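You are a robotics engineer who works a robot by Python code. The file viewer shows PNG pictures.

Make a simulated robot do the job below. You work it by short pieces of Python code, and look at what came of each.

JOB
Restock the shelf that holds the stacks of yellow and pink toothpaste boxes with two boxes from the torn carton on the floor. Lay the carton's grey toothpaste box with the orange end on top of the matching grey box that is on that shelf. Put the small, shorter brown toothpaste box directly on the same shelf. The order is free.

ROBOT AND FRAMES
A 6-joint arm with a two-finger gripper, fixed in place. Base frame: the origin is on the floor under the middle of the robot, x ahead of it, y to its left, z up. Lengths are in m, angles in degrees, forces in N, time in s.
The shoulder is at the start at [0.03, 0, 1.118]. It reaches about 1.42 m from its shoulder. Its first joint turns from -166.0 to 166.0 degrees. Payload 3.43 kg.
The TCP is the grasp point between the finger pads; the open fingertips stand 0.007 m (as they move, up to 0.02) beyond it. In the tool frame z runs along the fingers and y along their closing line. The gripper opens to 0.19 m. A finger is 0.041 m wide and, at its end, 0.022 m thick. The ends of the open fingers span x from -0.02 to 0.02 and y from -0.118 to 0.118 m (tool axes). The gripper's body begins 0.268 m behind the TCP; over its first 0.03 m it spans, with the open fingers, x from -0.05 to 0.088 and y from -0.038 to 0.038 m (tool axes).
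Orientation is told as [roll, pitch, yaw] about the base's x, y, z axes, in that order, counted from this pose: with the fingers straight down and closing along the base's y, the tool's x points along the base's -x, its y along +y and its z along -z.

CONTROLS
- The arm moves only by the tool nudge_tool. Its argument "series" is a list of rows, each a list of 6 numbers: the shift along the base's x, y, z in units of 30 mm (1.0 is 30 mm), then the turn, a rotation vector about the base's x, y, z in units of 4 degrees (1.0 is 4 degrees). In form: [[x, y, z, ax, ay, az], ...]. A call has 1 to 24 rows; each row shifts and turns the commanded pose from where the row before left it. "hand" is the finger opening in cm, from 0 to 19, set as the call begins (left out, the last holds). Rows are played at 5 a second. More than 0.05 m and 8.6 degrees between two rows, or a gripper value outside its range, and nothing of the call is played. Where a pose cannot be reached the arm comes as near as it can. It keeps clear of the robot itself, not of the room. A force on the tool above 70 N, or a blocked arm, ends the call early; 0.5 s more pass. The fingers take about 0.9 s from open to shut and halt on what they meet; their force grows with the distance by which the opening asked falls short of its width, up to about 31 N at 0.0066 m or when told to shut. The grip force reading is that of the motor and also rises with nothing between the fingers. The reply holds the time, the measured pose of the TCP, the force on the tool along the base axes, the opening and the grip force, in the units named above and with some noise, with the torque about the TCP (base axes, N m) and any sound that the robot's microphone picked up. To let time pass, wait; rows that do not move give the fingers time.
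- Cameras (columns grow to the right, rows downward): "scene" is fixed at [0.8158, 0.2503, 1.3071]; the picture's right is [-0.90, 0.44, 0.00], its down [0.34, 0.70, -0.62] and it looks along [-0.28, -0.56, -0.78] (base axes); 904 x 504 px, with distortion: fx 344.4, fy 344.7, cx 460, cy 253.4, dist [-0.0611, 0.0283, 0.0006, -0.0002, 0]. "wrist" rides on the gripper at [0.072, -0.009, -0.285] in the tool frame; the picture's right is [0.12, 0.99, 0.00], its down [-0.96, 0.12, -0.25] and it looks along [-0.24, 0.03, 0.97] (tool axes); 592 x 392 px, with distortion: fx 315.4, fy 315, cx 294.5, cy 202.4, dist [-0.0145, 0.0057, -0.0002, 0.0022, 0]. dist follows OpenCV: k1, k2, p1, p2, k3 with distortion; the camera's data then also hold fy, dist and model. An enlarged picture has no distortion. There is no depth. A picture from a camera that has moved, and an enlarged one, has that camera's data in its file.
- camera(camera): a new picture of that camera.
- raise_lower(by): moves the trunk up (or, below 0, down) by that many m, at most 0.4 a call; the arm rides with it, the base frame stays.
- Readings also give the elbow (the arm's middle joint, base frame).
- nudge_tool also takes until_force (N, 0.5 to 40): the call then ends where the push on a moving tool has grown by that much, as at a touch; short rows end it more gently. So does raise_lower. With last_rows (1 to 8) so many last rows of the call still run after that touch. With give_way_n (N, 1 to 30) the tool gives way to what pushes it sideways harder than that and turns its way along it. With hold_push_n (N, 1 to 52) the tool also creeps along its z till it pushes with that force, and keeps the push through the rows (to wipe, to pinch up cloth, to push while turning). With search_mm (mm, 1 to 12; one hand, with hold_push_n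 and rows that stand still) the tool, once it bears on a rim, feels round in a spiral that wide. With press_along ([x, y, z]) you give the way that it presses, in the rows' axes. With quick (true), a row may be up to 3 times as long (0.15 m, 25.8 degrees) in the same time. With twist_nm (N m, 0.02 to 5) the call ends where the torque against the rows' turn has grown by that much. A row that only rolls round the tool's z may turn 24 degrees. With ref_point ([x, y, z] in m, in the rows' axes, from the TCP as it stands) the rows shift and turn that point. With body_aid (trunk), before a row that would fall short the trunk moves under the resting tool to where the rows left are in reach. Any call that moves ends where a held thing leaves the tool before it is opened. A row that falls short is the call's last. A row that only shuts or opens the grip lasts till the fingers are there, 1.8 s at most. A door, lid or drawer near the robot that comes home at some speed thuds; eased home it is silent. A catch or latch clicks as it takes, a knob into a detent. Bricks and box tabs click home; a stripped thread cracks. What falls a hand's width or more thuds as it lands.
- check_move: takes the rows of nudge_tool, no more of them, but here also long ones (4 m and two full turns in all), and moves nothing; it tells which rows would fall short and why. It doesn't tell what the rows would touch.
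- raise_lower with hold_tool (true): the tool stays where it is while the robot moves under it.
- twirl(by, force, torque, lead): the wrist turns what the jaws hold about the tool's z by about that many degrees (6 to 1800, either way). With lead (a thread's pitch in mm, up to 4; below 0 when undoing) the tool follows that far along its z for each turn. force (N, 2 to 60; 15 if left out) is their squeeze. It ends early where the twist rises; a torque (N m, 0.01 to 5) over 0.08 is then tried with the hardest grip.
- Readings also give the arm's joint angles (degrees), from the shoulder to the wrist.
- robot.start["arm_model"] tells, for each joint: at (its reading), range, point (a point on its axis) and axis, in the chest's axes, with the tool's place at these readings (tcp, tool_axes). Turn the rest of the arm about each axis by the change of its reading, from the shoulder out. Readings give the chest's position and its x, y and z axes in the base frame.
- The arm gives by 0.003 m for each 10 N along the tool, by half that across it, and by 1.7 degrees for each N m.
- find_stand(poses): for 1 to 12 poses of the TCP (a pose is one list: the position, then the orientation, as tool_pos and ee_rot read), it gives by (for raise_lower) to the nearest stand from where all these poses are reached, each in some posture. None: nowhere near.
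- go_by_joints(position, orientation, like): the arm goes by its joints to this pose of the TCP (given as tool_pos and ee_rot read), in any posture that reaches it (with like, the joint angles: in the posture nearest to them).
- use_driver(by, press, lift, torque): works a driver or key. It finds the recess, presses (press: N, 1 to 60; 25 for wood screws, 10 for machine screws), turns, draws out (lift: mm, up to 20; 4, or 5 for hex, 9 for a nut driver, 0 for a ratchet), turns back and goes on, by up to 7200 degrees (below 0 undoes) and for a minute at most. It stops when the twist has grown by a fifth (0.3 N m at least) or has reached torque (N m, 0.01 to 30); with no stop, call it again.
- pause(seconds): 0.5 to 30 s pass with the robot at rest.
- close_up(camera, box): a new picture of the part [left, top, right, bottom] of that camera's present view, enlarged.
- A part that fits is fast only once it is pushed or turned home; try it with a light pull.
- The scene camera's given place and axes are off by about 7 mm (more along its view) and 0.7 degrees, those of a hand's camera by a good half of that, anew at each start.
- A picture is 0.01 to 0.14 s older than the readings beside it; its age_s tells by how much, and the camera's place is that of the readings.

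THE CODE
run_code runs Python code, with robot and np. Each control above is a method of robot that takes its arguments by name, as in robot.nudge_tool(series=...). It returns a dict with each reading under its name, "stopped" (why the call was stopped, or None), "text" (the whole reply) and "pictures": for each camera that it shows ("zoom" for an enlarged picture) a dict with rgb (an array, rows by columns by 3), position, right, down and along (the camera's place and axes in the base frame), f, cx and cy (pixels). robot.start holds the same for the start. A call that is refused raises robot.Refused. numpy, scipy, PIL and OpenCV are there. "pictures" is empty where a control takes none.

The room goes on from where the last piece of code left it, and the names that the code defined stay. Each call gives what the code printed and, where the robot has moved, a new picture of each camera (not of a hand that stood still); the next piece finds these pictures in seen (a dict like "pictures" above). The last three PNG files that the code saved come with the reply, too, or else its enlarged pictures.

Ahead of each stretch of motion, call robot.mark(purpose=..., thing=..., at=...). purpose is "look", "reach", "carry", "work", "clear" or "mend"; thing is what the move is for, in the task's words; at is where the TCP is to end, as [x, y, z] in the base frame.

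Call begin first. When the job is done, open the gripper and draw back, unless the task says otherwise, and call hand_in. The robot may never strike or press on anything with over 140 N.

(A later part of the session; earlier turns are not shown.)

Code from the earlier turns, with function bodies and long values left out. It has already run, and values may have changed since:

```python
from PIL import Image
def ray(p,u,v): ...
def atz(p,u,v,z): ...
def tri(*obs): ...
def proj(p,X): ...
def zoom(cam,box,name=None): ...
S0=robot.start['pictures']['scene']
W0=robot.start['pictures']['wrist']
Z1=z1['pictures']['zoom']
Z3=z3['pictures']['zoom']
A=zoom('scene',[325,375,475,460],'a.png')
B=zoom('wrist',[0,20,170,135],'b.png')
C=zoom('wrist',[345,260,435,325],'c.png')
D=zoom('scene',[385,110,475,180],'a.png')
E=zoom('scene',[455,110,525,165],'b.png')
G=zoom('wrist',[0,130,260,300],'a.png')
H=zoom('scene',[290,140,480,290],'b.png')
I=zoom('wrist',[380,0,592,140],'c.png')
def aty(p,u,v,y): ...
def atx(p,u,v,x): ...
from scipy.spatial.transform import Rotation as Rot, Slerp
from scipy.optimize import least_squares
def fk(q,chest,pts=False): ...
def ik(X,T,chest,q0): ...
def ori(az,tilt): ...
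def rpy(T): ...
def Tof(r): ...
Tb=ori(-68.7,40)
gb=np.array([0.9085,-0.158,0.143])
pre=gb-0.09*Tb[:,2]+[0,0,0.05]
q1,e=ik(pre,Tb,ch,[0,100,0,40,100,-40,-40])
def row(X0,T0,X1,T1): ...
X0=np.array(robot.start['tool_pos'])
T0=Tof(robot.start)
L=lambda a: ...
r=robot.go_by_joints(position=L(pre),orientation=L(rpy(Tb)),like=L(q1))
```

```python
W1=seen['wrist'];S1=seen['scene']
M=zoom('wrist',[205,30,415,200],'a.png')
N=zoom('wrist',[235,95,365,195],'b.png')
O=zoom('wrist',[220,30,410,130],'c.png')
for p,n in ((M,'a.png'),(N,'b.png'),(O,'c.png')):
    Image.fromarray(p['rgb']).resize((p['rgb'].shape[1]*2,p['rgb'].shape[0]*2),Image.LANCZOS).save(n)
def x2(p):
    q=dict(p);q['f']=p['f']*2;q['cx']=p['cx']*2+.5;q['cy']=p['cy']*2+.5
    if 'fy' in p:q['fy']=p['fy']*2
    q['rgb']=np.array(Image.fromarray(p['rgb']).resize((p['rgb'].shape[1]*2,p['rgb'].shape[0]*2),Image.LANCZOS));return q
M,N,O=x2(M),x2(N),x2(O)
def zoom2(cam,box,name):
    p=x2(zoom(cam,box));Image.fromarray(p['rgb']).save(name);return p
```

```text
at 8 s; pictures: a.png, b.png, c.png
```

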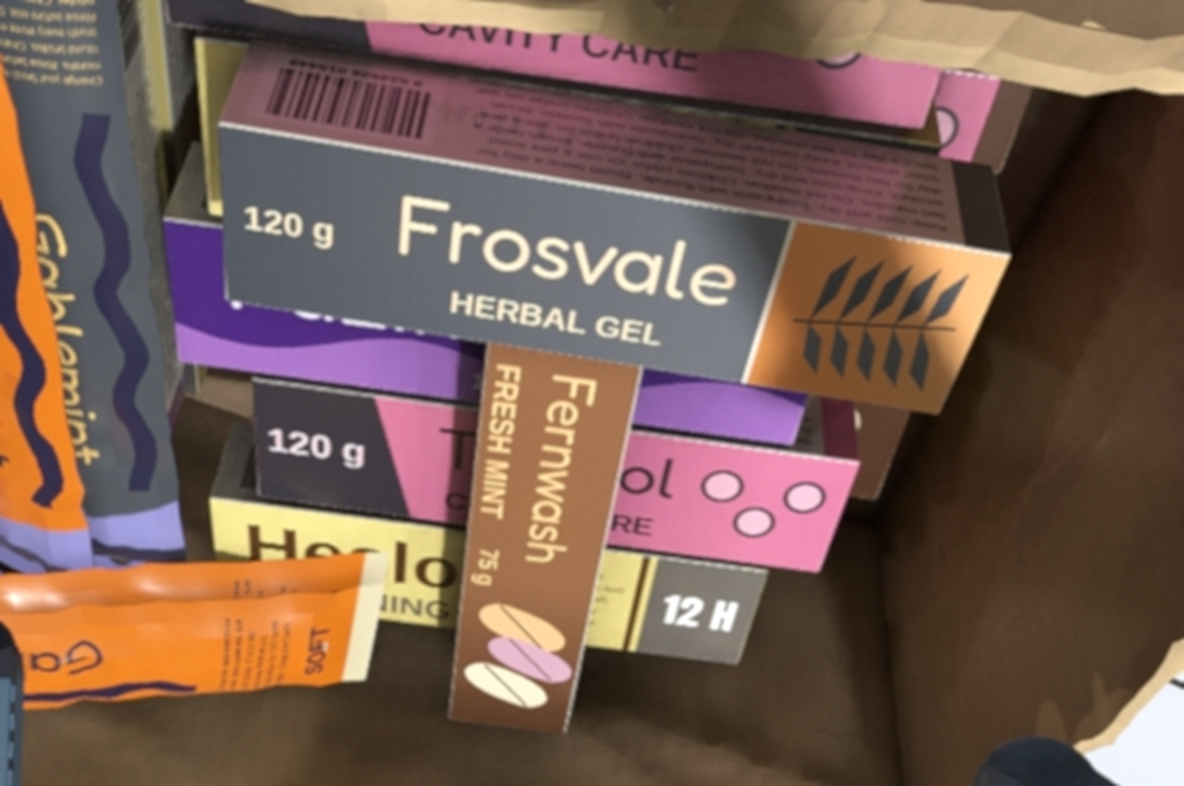

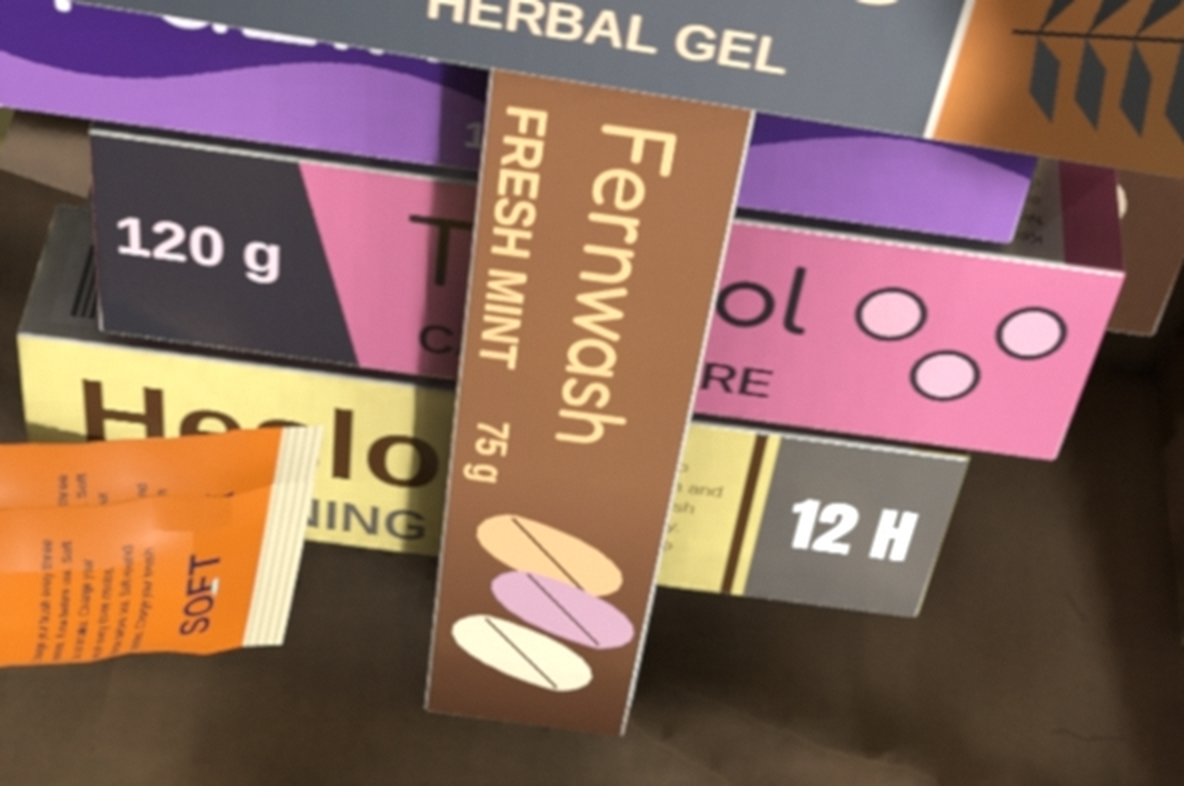

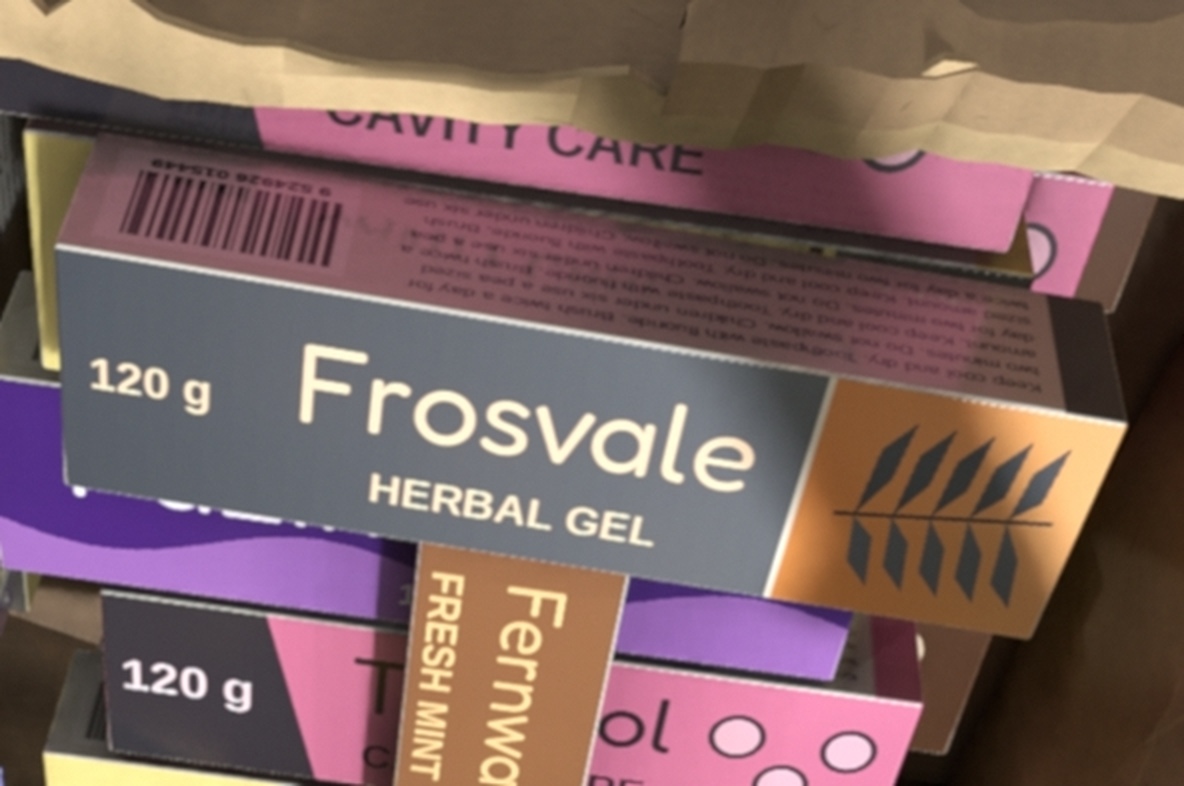

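```python
PTS={
'br1':[(A,278,21),(C,157,187),(N,426,710)],
'br2':[(A,234,71),(C,169,252),(N,624,736)],
'pc1':[(A,259,239),(C,306,265),(N,945,376)],
'pc2':[(A,289,238),(C,325,241),(N,890,314)],
'pc3':[(A,255,272),(C,333,281),(N,1031,333)],
'pk1':[(A,442,26),(C,230,20),(N,101,330)],
'pk2':[(A,207,252),(C,283,311),(N,1055,459)],
'pk3':[(A,253,315),(C,365,295),(N,1124,272)],
'h1':[(A,179,170),(C,192,306),(N,918,616)],
'g1':[(A,291,365),(O,1030,638)],
'g2':[(A,341,432),(O,1127,424)],
'g3':[(A,589,180),(O,56,246)],
'g4':[(A,538,123),(O,66,484)],
'c1':[(Z1,238,240),(Z3,207,362)],'c3':[(Z1,659,147),(Z3,399,50)],
'c4':[(Z1,375,488),(W1,547,56)],
'floor':[(H,704,434),(W0,265,99)],'cap':[(H,265,358),(G,413,362)],'estop':[(S0,571.5,316),(I,334,108)],
}
for n,a,b in [('ytl',(342,269),(277,340)),('ybl',(348,327),(331,341)),('ybr',(425,308),(329,232)),('y0l',(361,436),(415,340)),('y0r',(434,415),(414,246)),('p0l',(448,406),(408,225)),('p0r',(520,385),(406,126)),('ptl',(440,243),(273,194))]:
    PTS[n]=[(D,*a),(B,*b)]
def isscene(p): return np.linalg.norm(p['position']-S0['position'])<1e-3
def corr(p,c):
    c=c[:6] if isscene(p) else c[6:12]
    R=np.c_[p['right'],p['down'],p['along']];q=dict(p)
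    q['position']=p['position']+R@c[:3];R2=R@Rot.from_rotvec(c[3:]).as_matrix()
    q['right'],q['down'],q['along']=R2.T;return q
def BA(PTS,extra=None,verbose=True):
    names=list(PTS);X0=np.array([tri(*PTS[n])[0] for n in names])
    sig=np.r_[.005,.005,.008,[np.radians(.5)]*3,.003,.003,.004,[np.radians(.3)]*3]
    def f(v):
        c=v[:12];X=v[12:].reshape(-1,3);res=list(c/sig)
        for n,x in zip(names,X):
            for p,u,w in PTS[n]:
                q=corr(p,c);d=np.linalg.norm(x-q['position'])
                s=np.hypot(1.0,0.0006*p['f']/d)*(3 if n in('c1','c3','c4','cap','estop') else 1)
                res+=list((proj(q,x)-[u,w])/s)
        d=dict(zip(names,X));res.append(d['floor'][2]/0.002)
        if extra: res+=extra(d)
        return np.array(res)
    r=least_squares(f,np.r_[np.zeros(12),X0.ravel()],loss='soft_l1')
    d=dict(zip(names,r.x[12:].reshape(-1,3)))
    if verbose:
        print('cal',r.x[:12],'rms',np.sqrt(np.mean(r.fun**2)))
        for n in names: print(n,d[n])
    return r.x[:12],d
cal,P3=BA(PTS)
zb=(P3['br1'][2]+P3['br2'][2])/2
print([atz(corr(N,cal),*q,zb) for q in [(491,70),(754,111)]],[atz(corr(A,cal),*q,zb) for q in [(450,207),(397,258)]])
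print(np.linalg.norm(P3['g1']-P3['g4']),np.linalg.norm(P3['g2']-P3['g3']),np.linalg.norm(P3['g1']-P3['g2']),np.linalg.norm(P3['br1']-P3['br2']))
print('pack',tri((corr(N,cal),322,426),(corr(C,cal),224,114)))
```

```text
cal [-0.0005  0.0027 -0.0008 -0.0001  0.0026  0.0014  0.001   0.0018  0.0001
  0.0066  0.0018 -0.0038] rms 0.6314441606714306
br1 [ 0.9159 -0.2318  0.1395]
br2 [ 0.9512 -0.2184  0.139 ]
pc1 [ 0.968  -0.1344  0.1074]
pc2 [ 0.9524 -0.1274  0.1075]
pc3 [ 0.975  -0.1186  0.1077]
pk1 [ 0.8342 -0.2012  0.1093]
pk2 [ 0.9964 -0.141   0.1071]
pk3 [ 0.9816 -0.0997  0.1068]
h1 [ 0.9991 -0.1899  0.1073]
g1 [ 0.966 -0.054  0.145]
g2 [ 0.9518 -0.0129  0.1447]
g3 [ 0.7891 -0.0696  0.1472]
g4 [ 0.8034 -0.1109  0.1464]
c1 [ 1.0834 -0.2106  0.1757]
c3 [ 0.6243 -0.0836  0.216 ]
c4 [1.0115 0.0778 0.1808]
floor [ 0.3955 -0.6043 -0.0007]
cap [ 0.8975 -0.7472  0.276 ]
estop [ 0.2199 -0.0874  0.2466]
ytl [ 0.486  -0.7916  0.5738]
ybl [ 0.486  -0.7928  0.538 ]
ybr [ 0.4421 -0.794   0.5354]
y0l [ 0.4849 -0.7971  0.4646]
y0r [ 0.441  -0.7979  0.4633]
p0l [ 0.4318 -0.7996  0.4651]
p0r [ 0.3877 -0.8006  0.464 ]
ptl [ 0.4321 -0.7909  0.5737]
[array([ 0.8637, -0.0955,  0.1393]), array([ 0.8995, -0.0825,  0.1393])] [array([ 0.8637, -0.093 ,  0.1393]), array([ 0.8987, -0.0811,  0.1393])]
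0.17222575455645933 0.17233744108313834 0.04349873482707783 0.03778863838146213
pack (array([ 0.8791, -0.197 ,  0.1166]), [0.003426960905656601, 0.0034269609056566184])
at 8 s; pictures: none, as the robot has not moved
```

```python
from scipy.interpolate import PchipInterpolator
def path(r,way,step=0.04,ang=6.5,n=None,ease=(True,True)):
    Xs=[np.array(r['tool_pos'],float)]+[np.array(w[0],float) for w in way]
    Ts=[Tof(r)]+[w[1] for w in way]
    d=[max(np.linalg.norm(Xs[i+1]-Xs[i])/step,np.degrees(Rot.from_matrix(Ts[i+1]@Ts[i].T).magnitude())/ang,1e-3) for i in range(len(way))]
    s=np.r_[0,np.cumsum(d)]
    fX=PchipInterpolator(s,np.array(Xs));fT=Slerp(s,Rot.from_matrix(np.array(Ts)))
    if n is None:n=int(np.ceil(s[-1]+sum(ease)))
    w=np.ones(n)
    for i,k in enumerate((0.33,0.67)):
        if i<n:
            if ease[0]:w[i]=min(w[i],k)
            if ease[1]:w[-1-i]=min(w[-1-i],k)
    u=np.clip(np.r_[0,np.cumsum(w)]/w.sum()*s[-1],0,s[-1])
    P=[(fX(a),fT(a).as_matrix()) for a in u]
    return [row(*P[i],*P[i+1]) for i in range(n)],P
def brief(r): print({k:r[k] for k in ('stopped','time_s','tool_pos','ee_rot','wrist_force','moment','opening','grip_force','joint angles')}, [l for l in r['text'].split('\n') if 'sound' in l or 'hear' in l])
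Tb=ori(-69.2,40);gb=np.array([0.9063,-0.154,0.1375])
rows,P=path(r,[(gb-0.03*Tb[:,2]+[0,0,0.02],Tb),(gb,Tb)],n=8)
c=robot.check_move(series=rows);print(c['text'])
if 'fall short' not in c['text'] or 'no row' in c['text']:
    r=robot.nudge_tool(series=rows,hand=6.5);brief(r)
    a=zoom2('wrist',[200,120,400,280],'a.png');b=zoom('scene',[345,370,445,440],'b.png')
```

```text
every row is in reach
{'stopped': None, 'time_s': 10.0, 'tool_pos': [0.9072, -0.1536, 0.1401], 'ee_rot': [0.3, -40.1, -69.4], 'wrist_force': [0.8, -0.4, -0.6], 'moment': [-0.01, 0.04, -0.04], 'opening': 0.0643, 'grip_force': 0.1, 'joint angles': [-6.9, 109.3, 0.0, 39.1, 113.0, -42.7, -47.9]} []
at 10 s; pictures: scene, wrist, a.png, b.png
```

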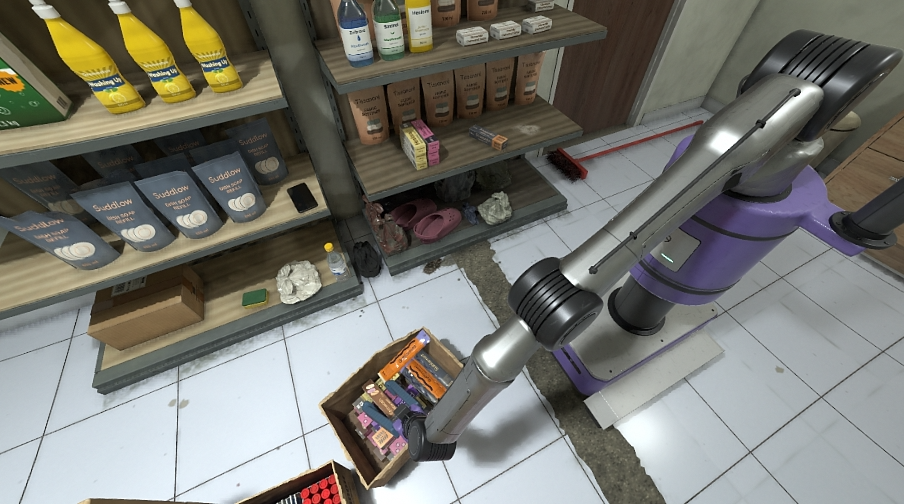

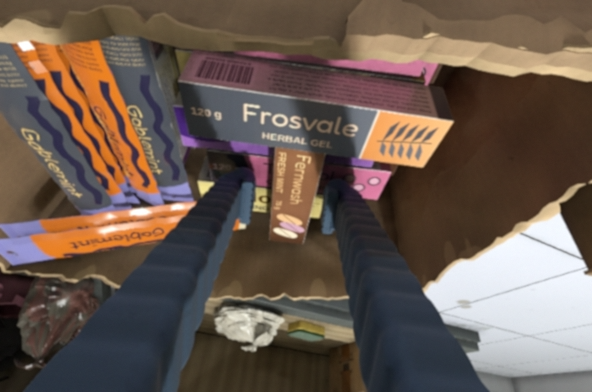

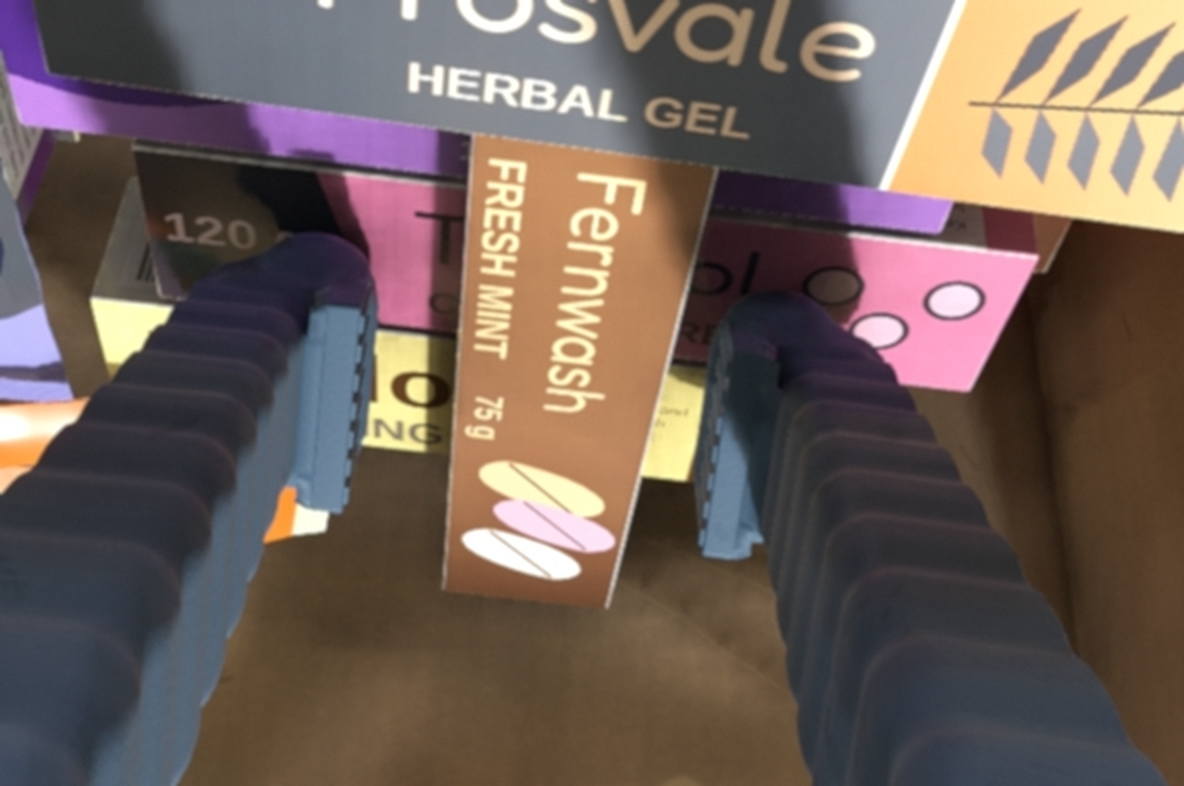

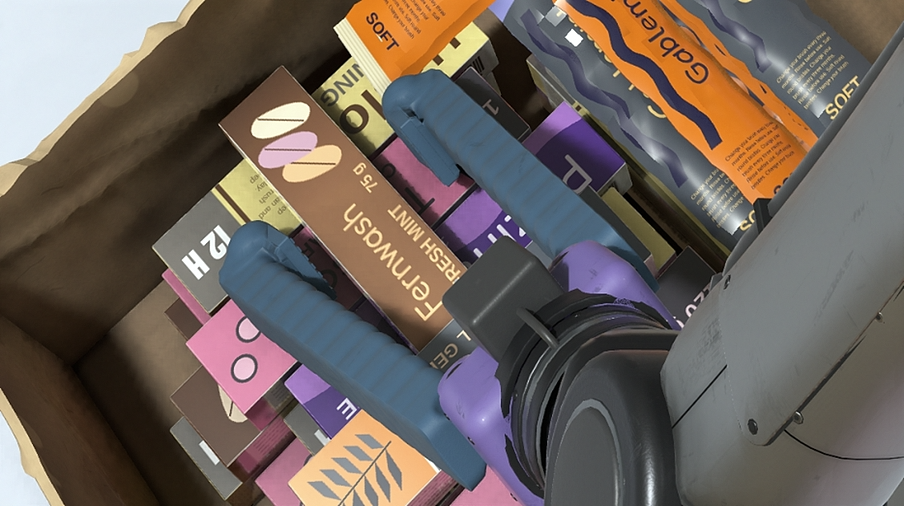

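```python
Q=a;Qs=b;W2=seen['wrist'];rQ=r
print('tcp in wrist',proj(Q,r['tool_pos']),proj(corr(Q,cal),r['tool_pos']),'scene',proj(corr(Qs,cal),r['tool_pos']))
d=Tb[:,1]*0.003+[0,0,-0.003];print(d)
r=robot.nudge_tool(series=[L(np.r_[d/0.03,0,0,0]),[0]*6,[0]*6,[0]*6],hand=3.2);brief(r)
a=zoom2('wrist',[200,120,400,280],'a.png');b=zoom('scene',[345,370,445,440],'b.png')
c=zoom('scene',[400,90,580,190],'c.png')
```

```text
tcp in wrist [564.534  403.1364] [556.4779 403.8522] scene [349.0683 206.931 ]
[ 0.0028  0.0011 -0.003 ]
{'stopped': None, 'time_s': 11.1, 'tool_pos': [0.9094, -0.1538, 0.138], 'ee_rot': [0.1, -40.1, -69.4], 'wrist_force': [-2.0, -2.5, 8.1], 'moment': [0.03, -0.05, -0.01], 'opening': 0.0375, 'grip_force': 18.1, 'joint angles': [-7.0, 110.0, 0.0, 37.3, 114.3, -43.4, -49.5]} []
at 11 s; pictures: scene, wrist, a.png, b.png, c.png
```

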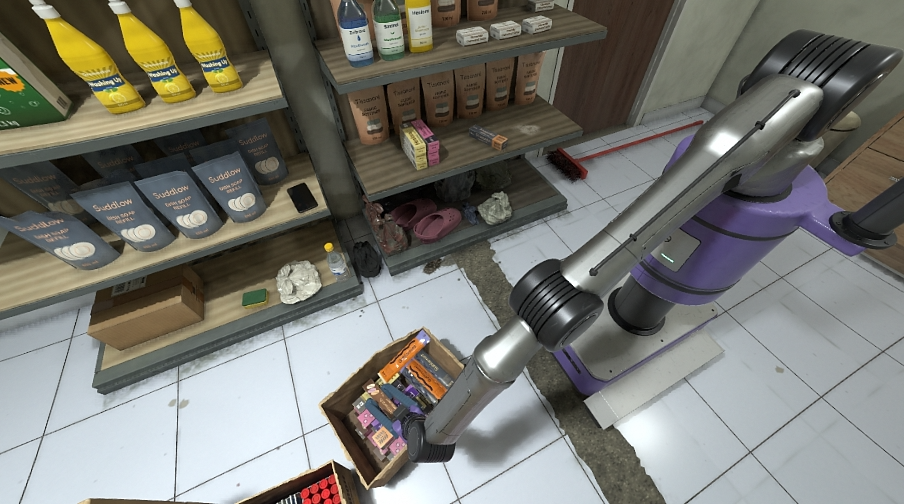

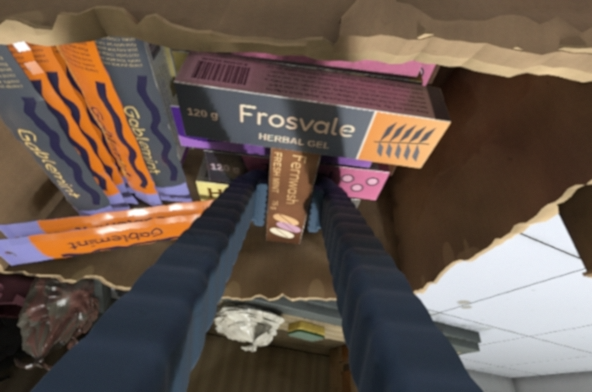

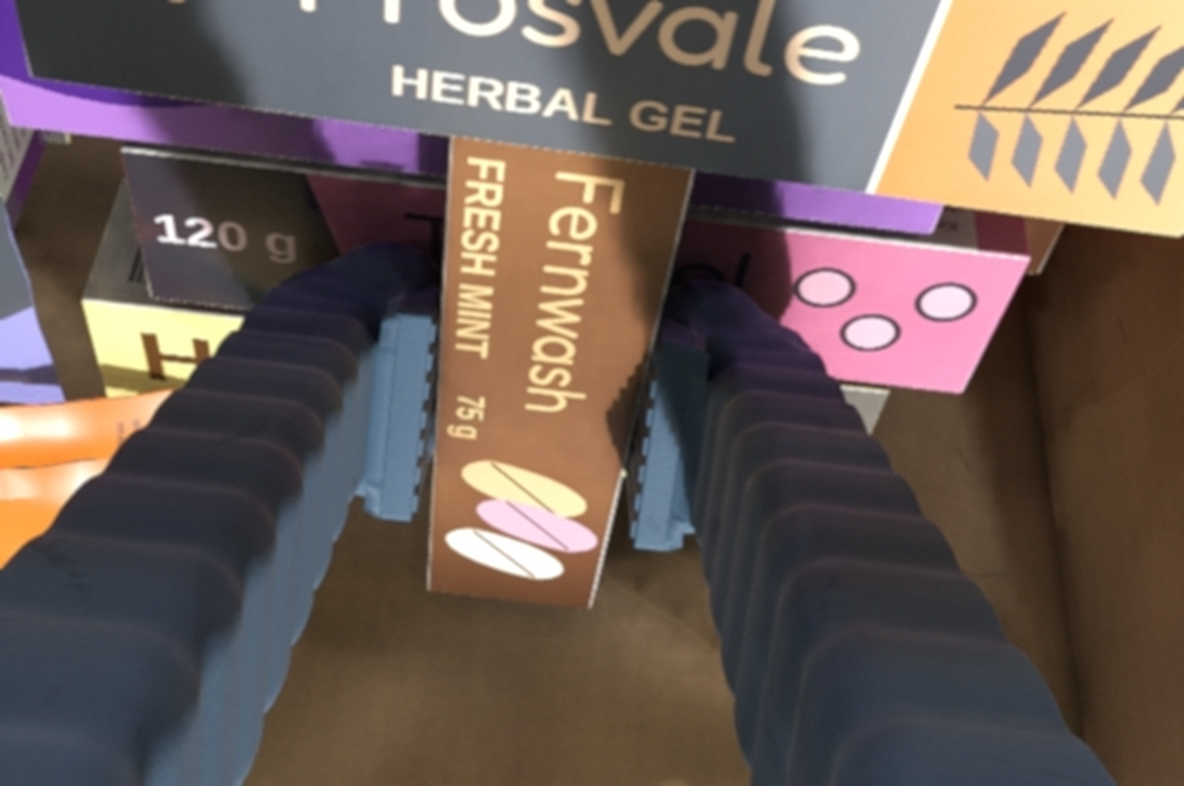

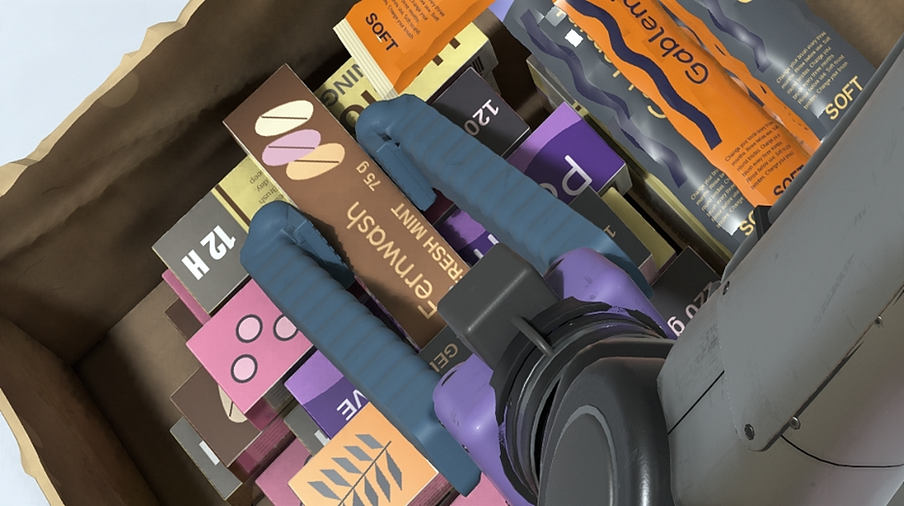

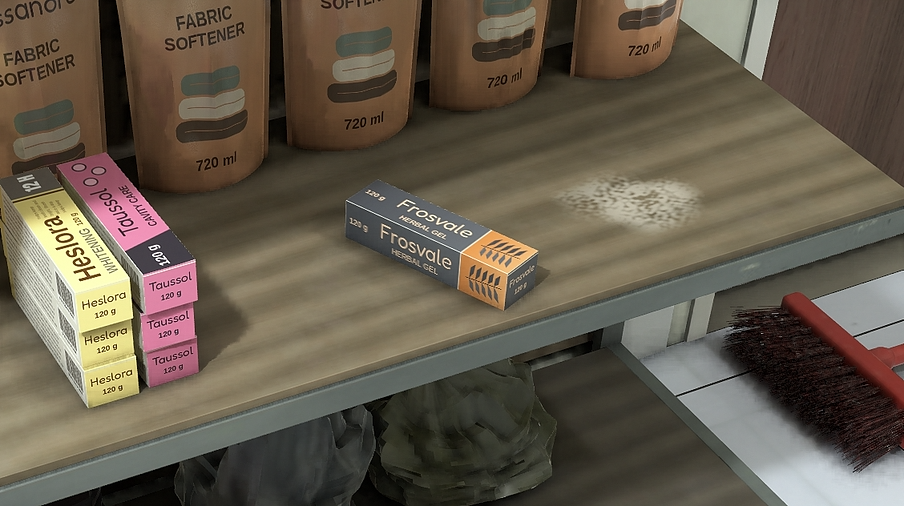

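```python
Qg=a;rg=r;SH=c
pb=np.array([0.305,-0.862,0.495])
robot.mark(purpose='carry',thing='small brown toothpaste box',at=L(pb))
X=np.array(r['tool_pos']);fw=np.array([0.355,-0.935,0])
rows,P=path(r,[(X+0.003*fw+[0,0,0.03],Tb),(X+0.003*fw+[-0.01,0,0.14],Tb)],n=7)
r=robot.nudge_tool(series=rows);brief(r)
a=zoom2('wrist',[200,120,400,280],'a.png');b=zoom('scene',[345,370,445,440],'b.png')
Ts=ori(-90,40)
rows,P=path(r,[([0.80,-0.24,0.37],ori(-72,40)),([0.40,-0.54,0.56],ori(-87,40)),([0.305,-0.70,0.56],Ts)],n=23)
print(np.abs(rows).max(0),max(np.linalg.norm(np.array(rows)[:,:3],axis=1))*.03,robot.check_move(series=rows)['text'])
q=r['joint angles']
for X,T in P[::3]:
    q,e=ik(X,T,np.array(r['chest position']),q);print(X,q)
```

```text
{'stopped': None, 'time_s': 13.0, 'tool_pos': [0.9005, -0.1572, 0.2743], 'ee_rot': [0.0, -40.1, -69.3], 'wrist_force': [-0.9, 0.3, -1.3], 'moment': [0.0, 0.0, -0.01], 'opening': 0.0375, 'grip_force': 18.4, 'joint angles': [-6.9, 91.7, 0.0, 64.8, 104.5, -40.2, -36.6]} []
[1.1338 1.2753 0.8776 0.0061 0.0022 0.2946] 0.044687406645150786 every row is in reach
[ 0.9005 -0.1572  0.2743] [ -6.8421  92.1046   0.      64.3916 104.7314 -40.279  -36.8744]
[ 0.8498 -0.1997  0.3278] [ -4.1125  84.2064   0.      79.9062  94.4475 -38.5191 -25.1804]
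[ 0.7663 -0.2655  0.3931] [  0.8418  75.5574   0.      97.5818  80.7936 -38.3975 -10.6481]
[ 0.6696 -0.3301  0.4543] [  6.9109  68.2747   0.     112.8439  68.8155 -40.3792   1.5478]
[ 0.568  -0.3964  0.5094] [ 15.1149  62.2447   0.     125.6697  57.6141 -43.7785  10.347 ]
[ 0.4713 -0.4691  0.548 ] [ 26.2537  58.2382   0.     134.1234  47.4759 -47.5421  14.1331]
[ 0.3896 -0.553   0.56  ] [ 39.5725  56.9297   0.     136.0513  38.7619 -49.49    12.5616]
[ 0.3243 -0.6608  0.56  ] [ 53.5667  56.5739   0.     130.8661  31.4156 -46.1916   5.9519]
at 13 s; pictures: scene, wrist, a.png, b.png
```

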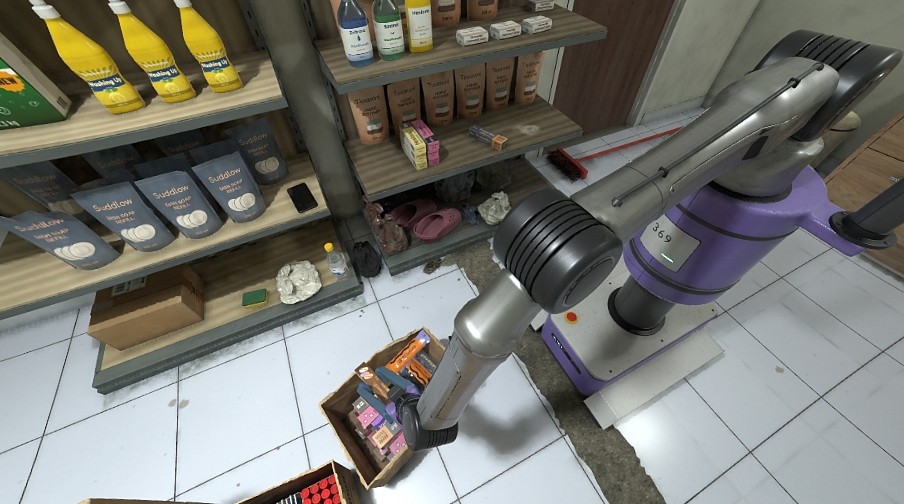

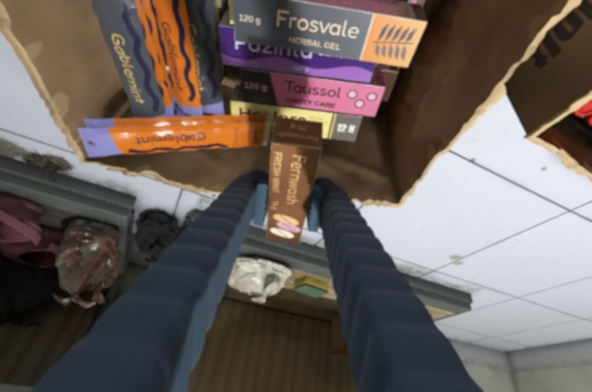

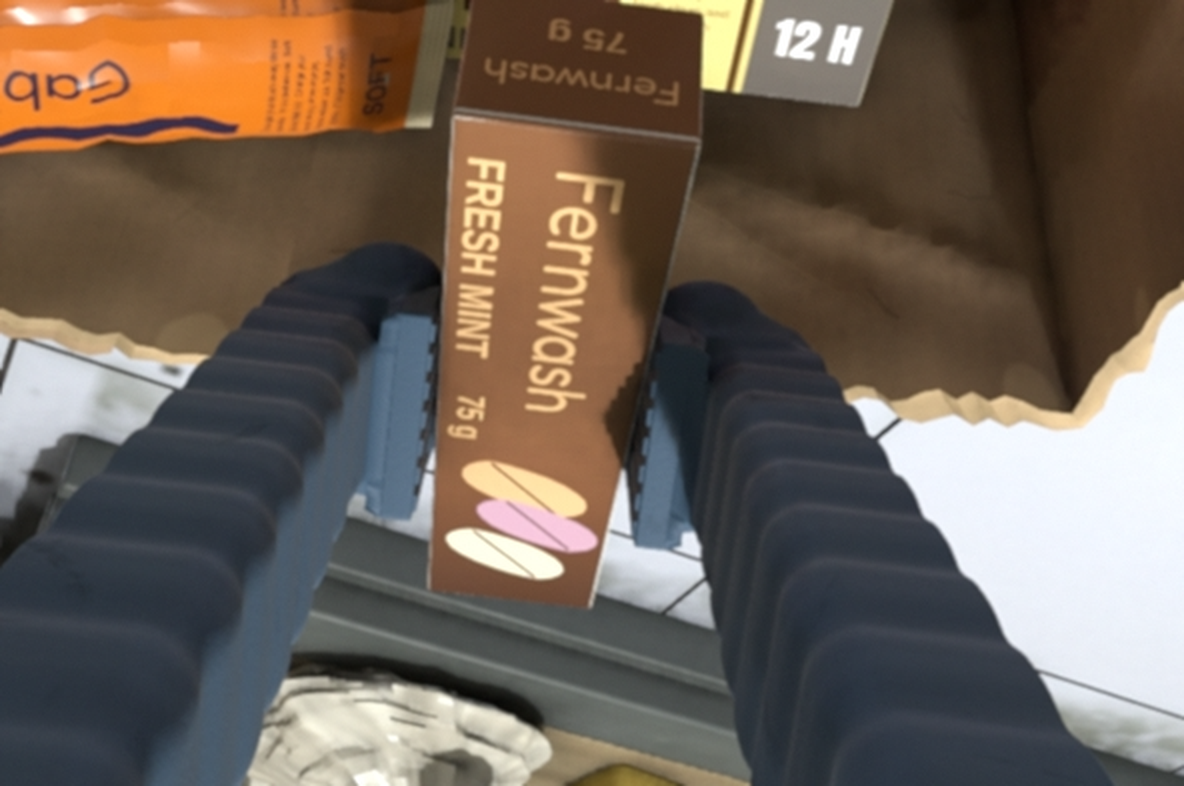

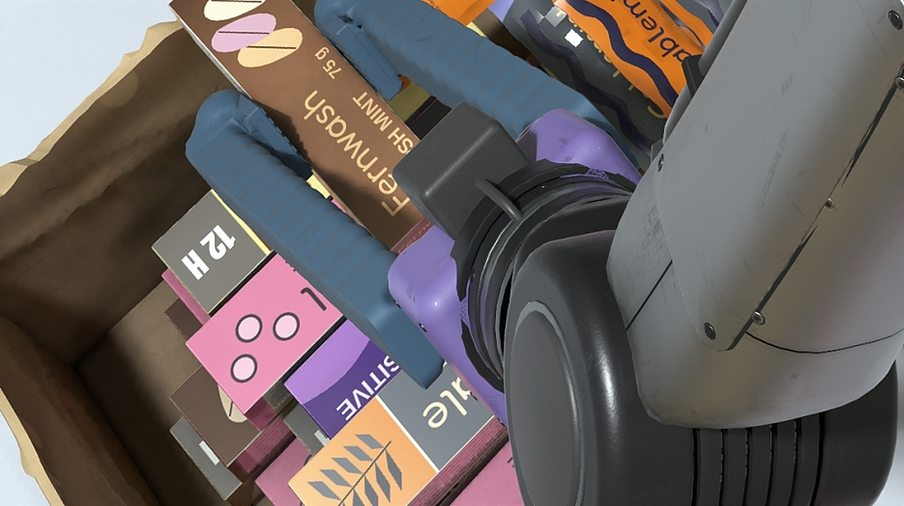

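```python
Ql=a;rl=r
r=robot.nudge_tool(series=rows);brief(r)
a=zoom2('wrist',[60,130,260,290],'a.png');b=zoom2('wrist',[240,130,480,320],'b.png');c=zoom('scene',[390,30,590,200],'c.png')
```

```text
{'stopped': None, 'time_s': 18.1, 'tool_pos': [0.3045, -0.696, 0.5627], 'ee_rot': [0.2, -40.2, -90.0], 'wrist_force': [0.4, -0.6, -0.9], 'moment': [-0.02, 0.0, 0.0], 'opening': 0.0375, 'grip_force': 18.0, 'joint angles': [57.6, 56.1, 0.0, 128.6, 29.5, -44.2, 3.8]} []
at 18 s; pictures: scene, wrist, a.png, b.png, c.png
```

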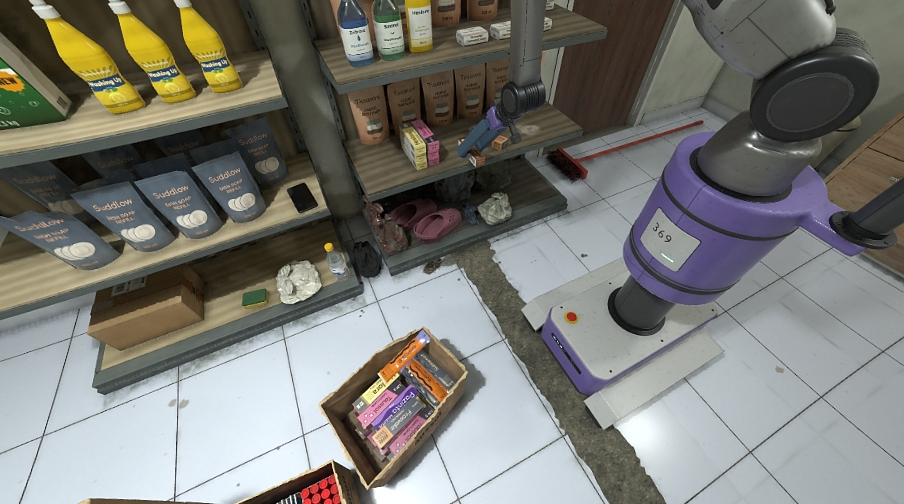

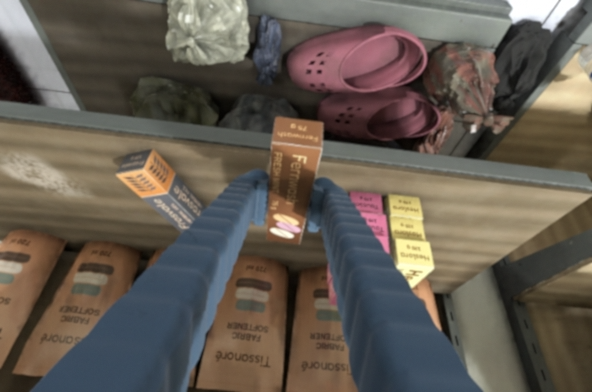

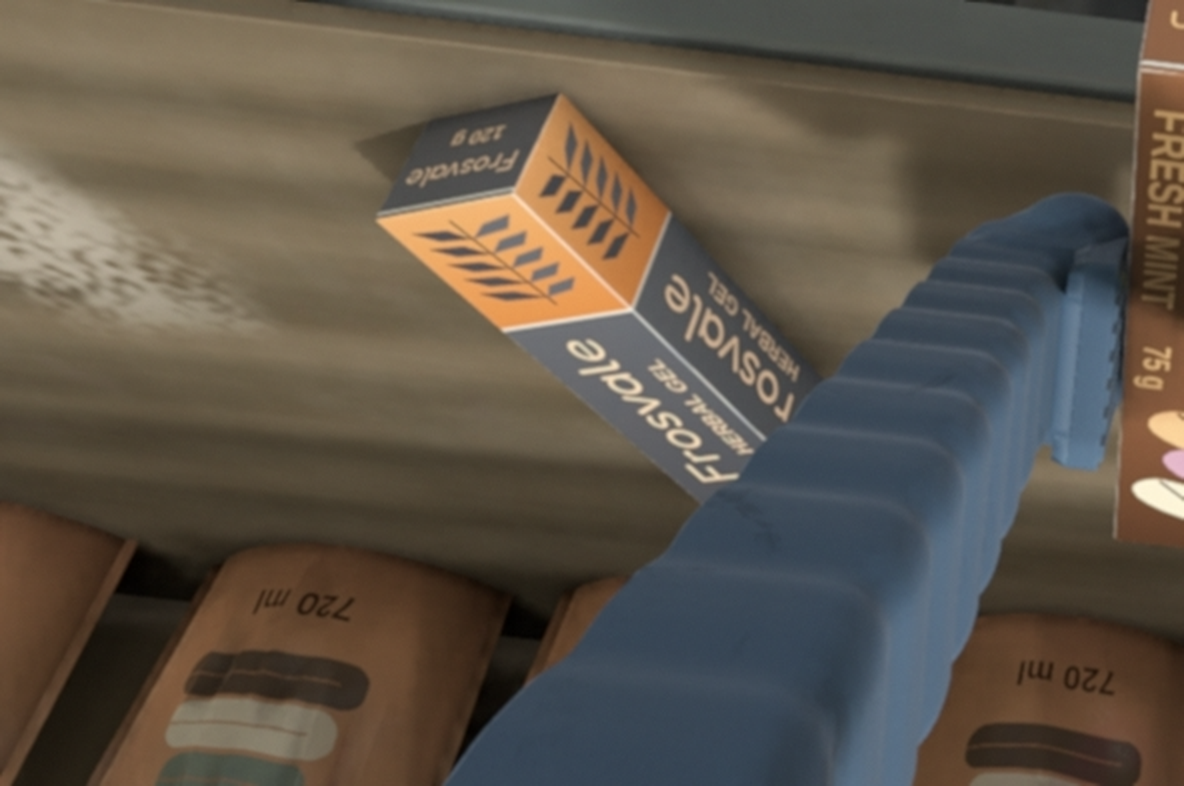

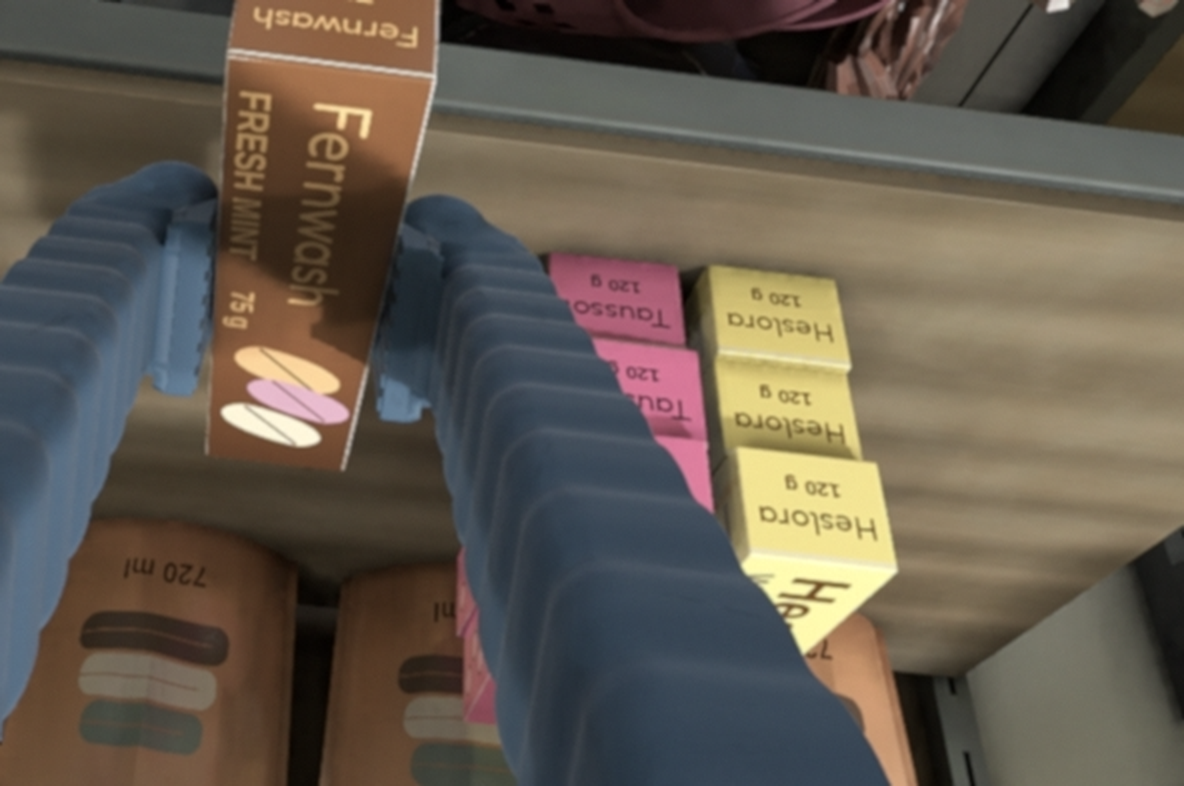

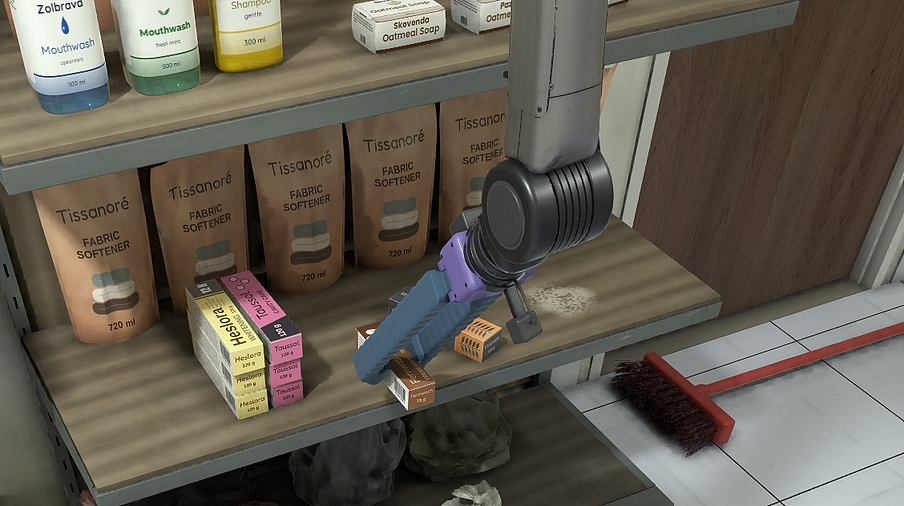

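```python
U,V=a,b;W3=seen['wrist']
PTS['y0l'].append((V,836,280));PTS['y0r'].append((V,710,266));PTS['ytl'].append((V,897,569));PTS['ybl'].append((V,877,463));PTS['ybr'].append((V,736,447));PTS['p0l'].append((V,678,266));PTS['p0r'].append((V,551,254))
PTS['s_b2']=[(E,550,375),(U,560,94)]
PTS['s_b3']=[(E,604,332),(U,428,121)]
PTS['s_t2']=[(E,557,308),(U,514,191)]
PTS['s_t3']=[(E,612,267),(U,377,216)]
PTS['s_m2']=[(E,472,269),(U,633,308)]
PTS['s_m3']=[(E,527,229),(U,503,331)]
PTS['s_mb']=[(E,466,336),(U,670,213)]
PTS['br1'].append((Q,443,589));PTS['br2'].append((Q,608,607));PTS['pc2'].append((Q,832,286));PTS['pc3'].append((Q,954,301));PTS['pk2'].append((Q,972,390));PTS['pk3'].append((Q,1037,254));PTS['g4'].append((Q,47,74))
cal,P3=BA(PTS)
zs=np.mean([P3[k][2] for k in ('y0l','y0r','p0l','p0r','s_b2','s_b3','s_mb')]);print('shelf z',zs,'pouch',atz(corr(V,cal),160,519,zs))
assert 0.458<zs<0.472
pb=np.array([0.305,-0.862,zs+0.030])
rows,P=path(r,[([0.305,-0.82,zs+0.065],Ts),(pb+[0,0,0.012],Ts)],n=8)
r=robot.nudge_tool(series=rows);brief(r)
if not r['stopped']:
    dz=r['tool_pos'][2]-(pb[2]-0.005)
    r=robot.nudge_tool(series=[[0,0,-dz/0.03/7,0,0,0]]*7,until_force=3);brief(r)
a=zoom2('wrist',[190,90,410,260],'a.png');c=zoom('scene',[400,80,530,180],'c.png')
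```

```text
cal [-0.0023  0.0094  0.002   0.0011  0.0028  0.005   0.004   0.0019  0.0004
  0.0026  0.0031 -0.0017] rms 0.6310533306619004
br1 [ 0.9188 -0.2282  0.1432]
br2 [ 0.9538 -0.2148  0.1431]
pc1 [ 0.9703 -0.1313  0.1123]
pc2 [ 0.9548 -0.1243  0.1126]
pc3 [ 0.9772 -0.1155  0.113 ]
pk1 [ 0.8377 -0.1975  0.1132]
pk2 [ 0.9986 -0.1378  0.1123]
pk3 [ 0.9832 -0.0971  0.1122]
h1 [ 1.0013 -0.1865  0.112 ]
g1 [ 0.9686 -0.0521  0.1483]
g2 [ 0.9547 -0.0115  0.1475]
g3 [ 0.7931 -0.0665  0.1517]
g4 [ 0.8076 -0.1081  0.1497]
c1 [ 1.0847 -0.2073  0.1807]
c3 [ 0.6285 -0.0799  0.2182]
c4 [1.0145 0.0785 0.1826]
floor [ 0.3996 -0.5995 -0.0006]
cap [ 0.8993 -0.743   0.2766]
estop [ 0.2237 -0.0827  0.2473]
ytl [ 0.4868 -0.7919  0.5667]
ybl [ 0.4871 -0.7921  0.5319]
ybr [ 0.4432 -0.7919  0.5313]
y0l [ 0.4865 -0.7945  0.4604]
y0r [ 0.4428 -0.7945  0.4604]
p0l [ 0.4331 -0.7975  0.4601]
p0r [ 0.3893 -0.7974  0.4608]
ptl [ 0.4329 -0.7899  0.5681]
s_b2 [ 0.1262 -0.7606  0.4598]
s_b3 [ 0.0864 -0.7778  0.4599]
s_t2 [ 0.1288 -0.7564  0.4976]
s_t3 [ 0.0812 -0.7855  0.4879]
s_m2 [ 0.1475 -0.8003  0.4974]
s_m3 [ 0.1077 -0.8184  0.4971]
s_mb [ 0.1461 -0.8031  0.461 ]
shelf z 0.46033980234033034 pouch [ 0.2556 -1.0361  0.4603]
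{'stopped': None, 'time_s': 20.3, 'tool_pos': [0.3058, -0.8647, 0.5014], 'ee_rot': [0.1, -39.7, -90.0], 'wrist_force': [-0.4, 0.4, 0.3], 'moment': [-0.02, 0.01, -0.02], 'opening': 0.0375, 'grip_force': 18.2, 'joint angles': [65.4, 64.7, 0.0, 104.6, 31.9, -30.2, -8.8]} []
{'stopped': "stopped in row 3: the force on the tool changed by as much as was asked; the commanded pose now lies on the row's line, as far along as the tool got", 'time_s': 21.5, 'tool_pos': [0.3067, -0.8643, 0.4985], 'ee_rot': [0.0, -39.7, -89.9], 'wrist_force': [-0.1, 0.4, 0.6], 'moment': [-0.01, 0.04, -0.06], 'opening': 0.0375, 'grip_force': 18.3, 'joint angles': [65.3, 64.9, 0.0, 104.4, 31.9, -30.3, -8.8]} []
at 21 s; pictures: scene, wrist, a.png, c.png
```

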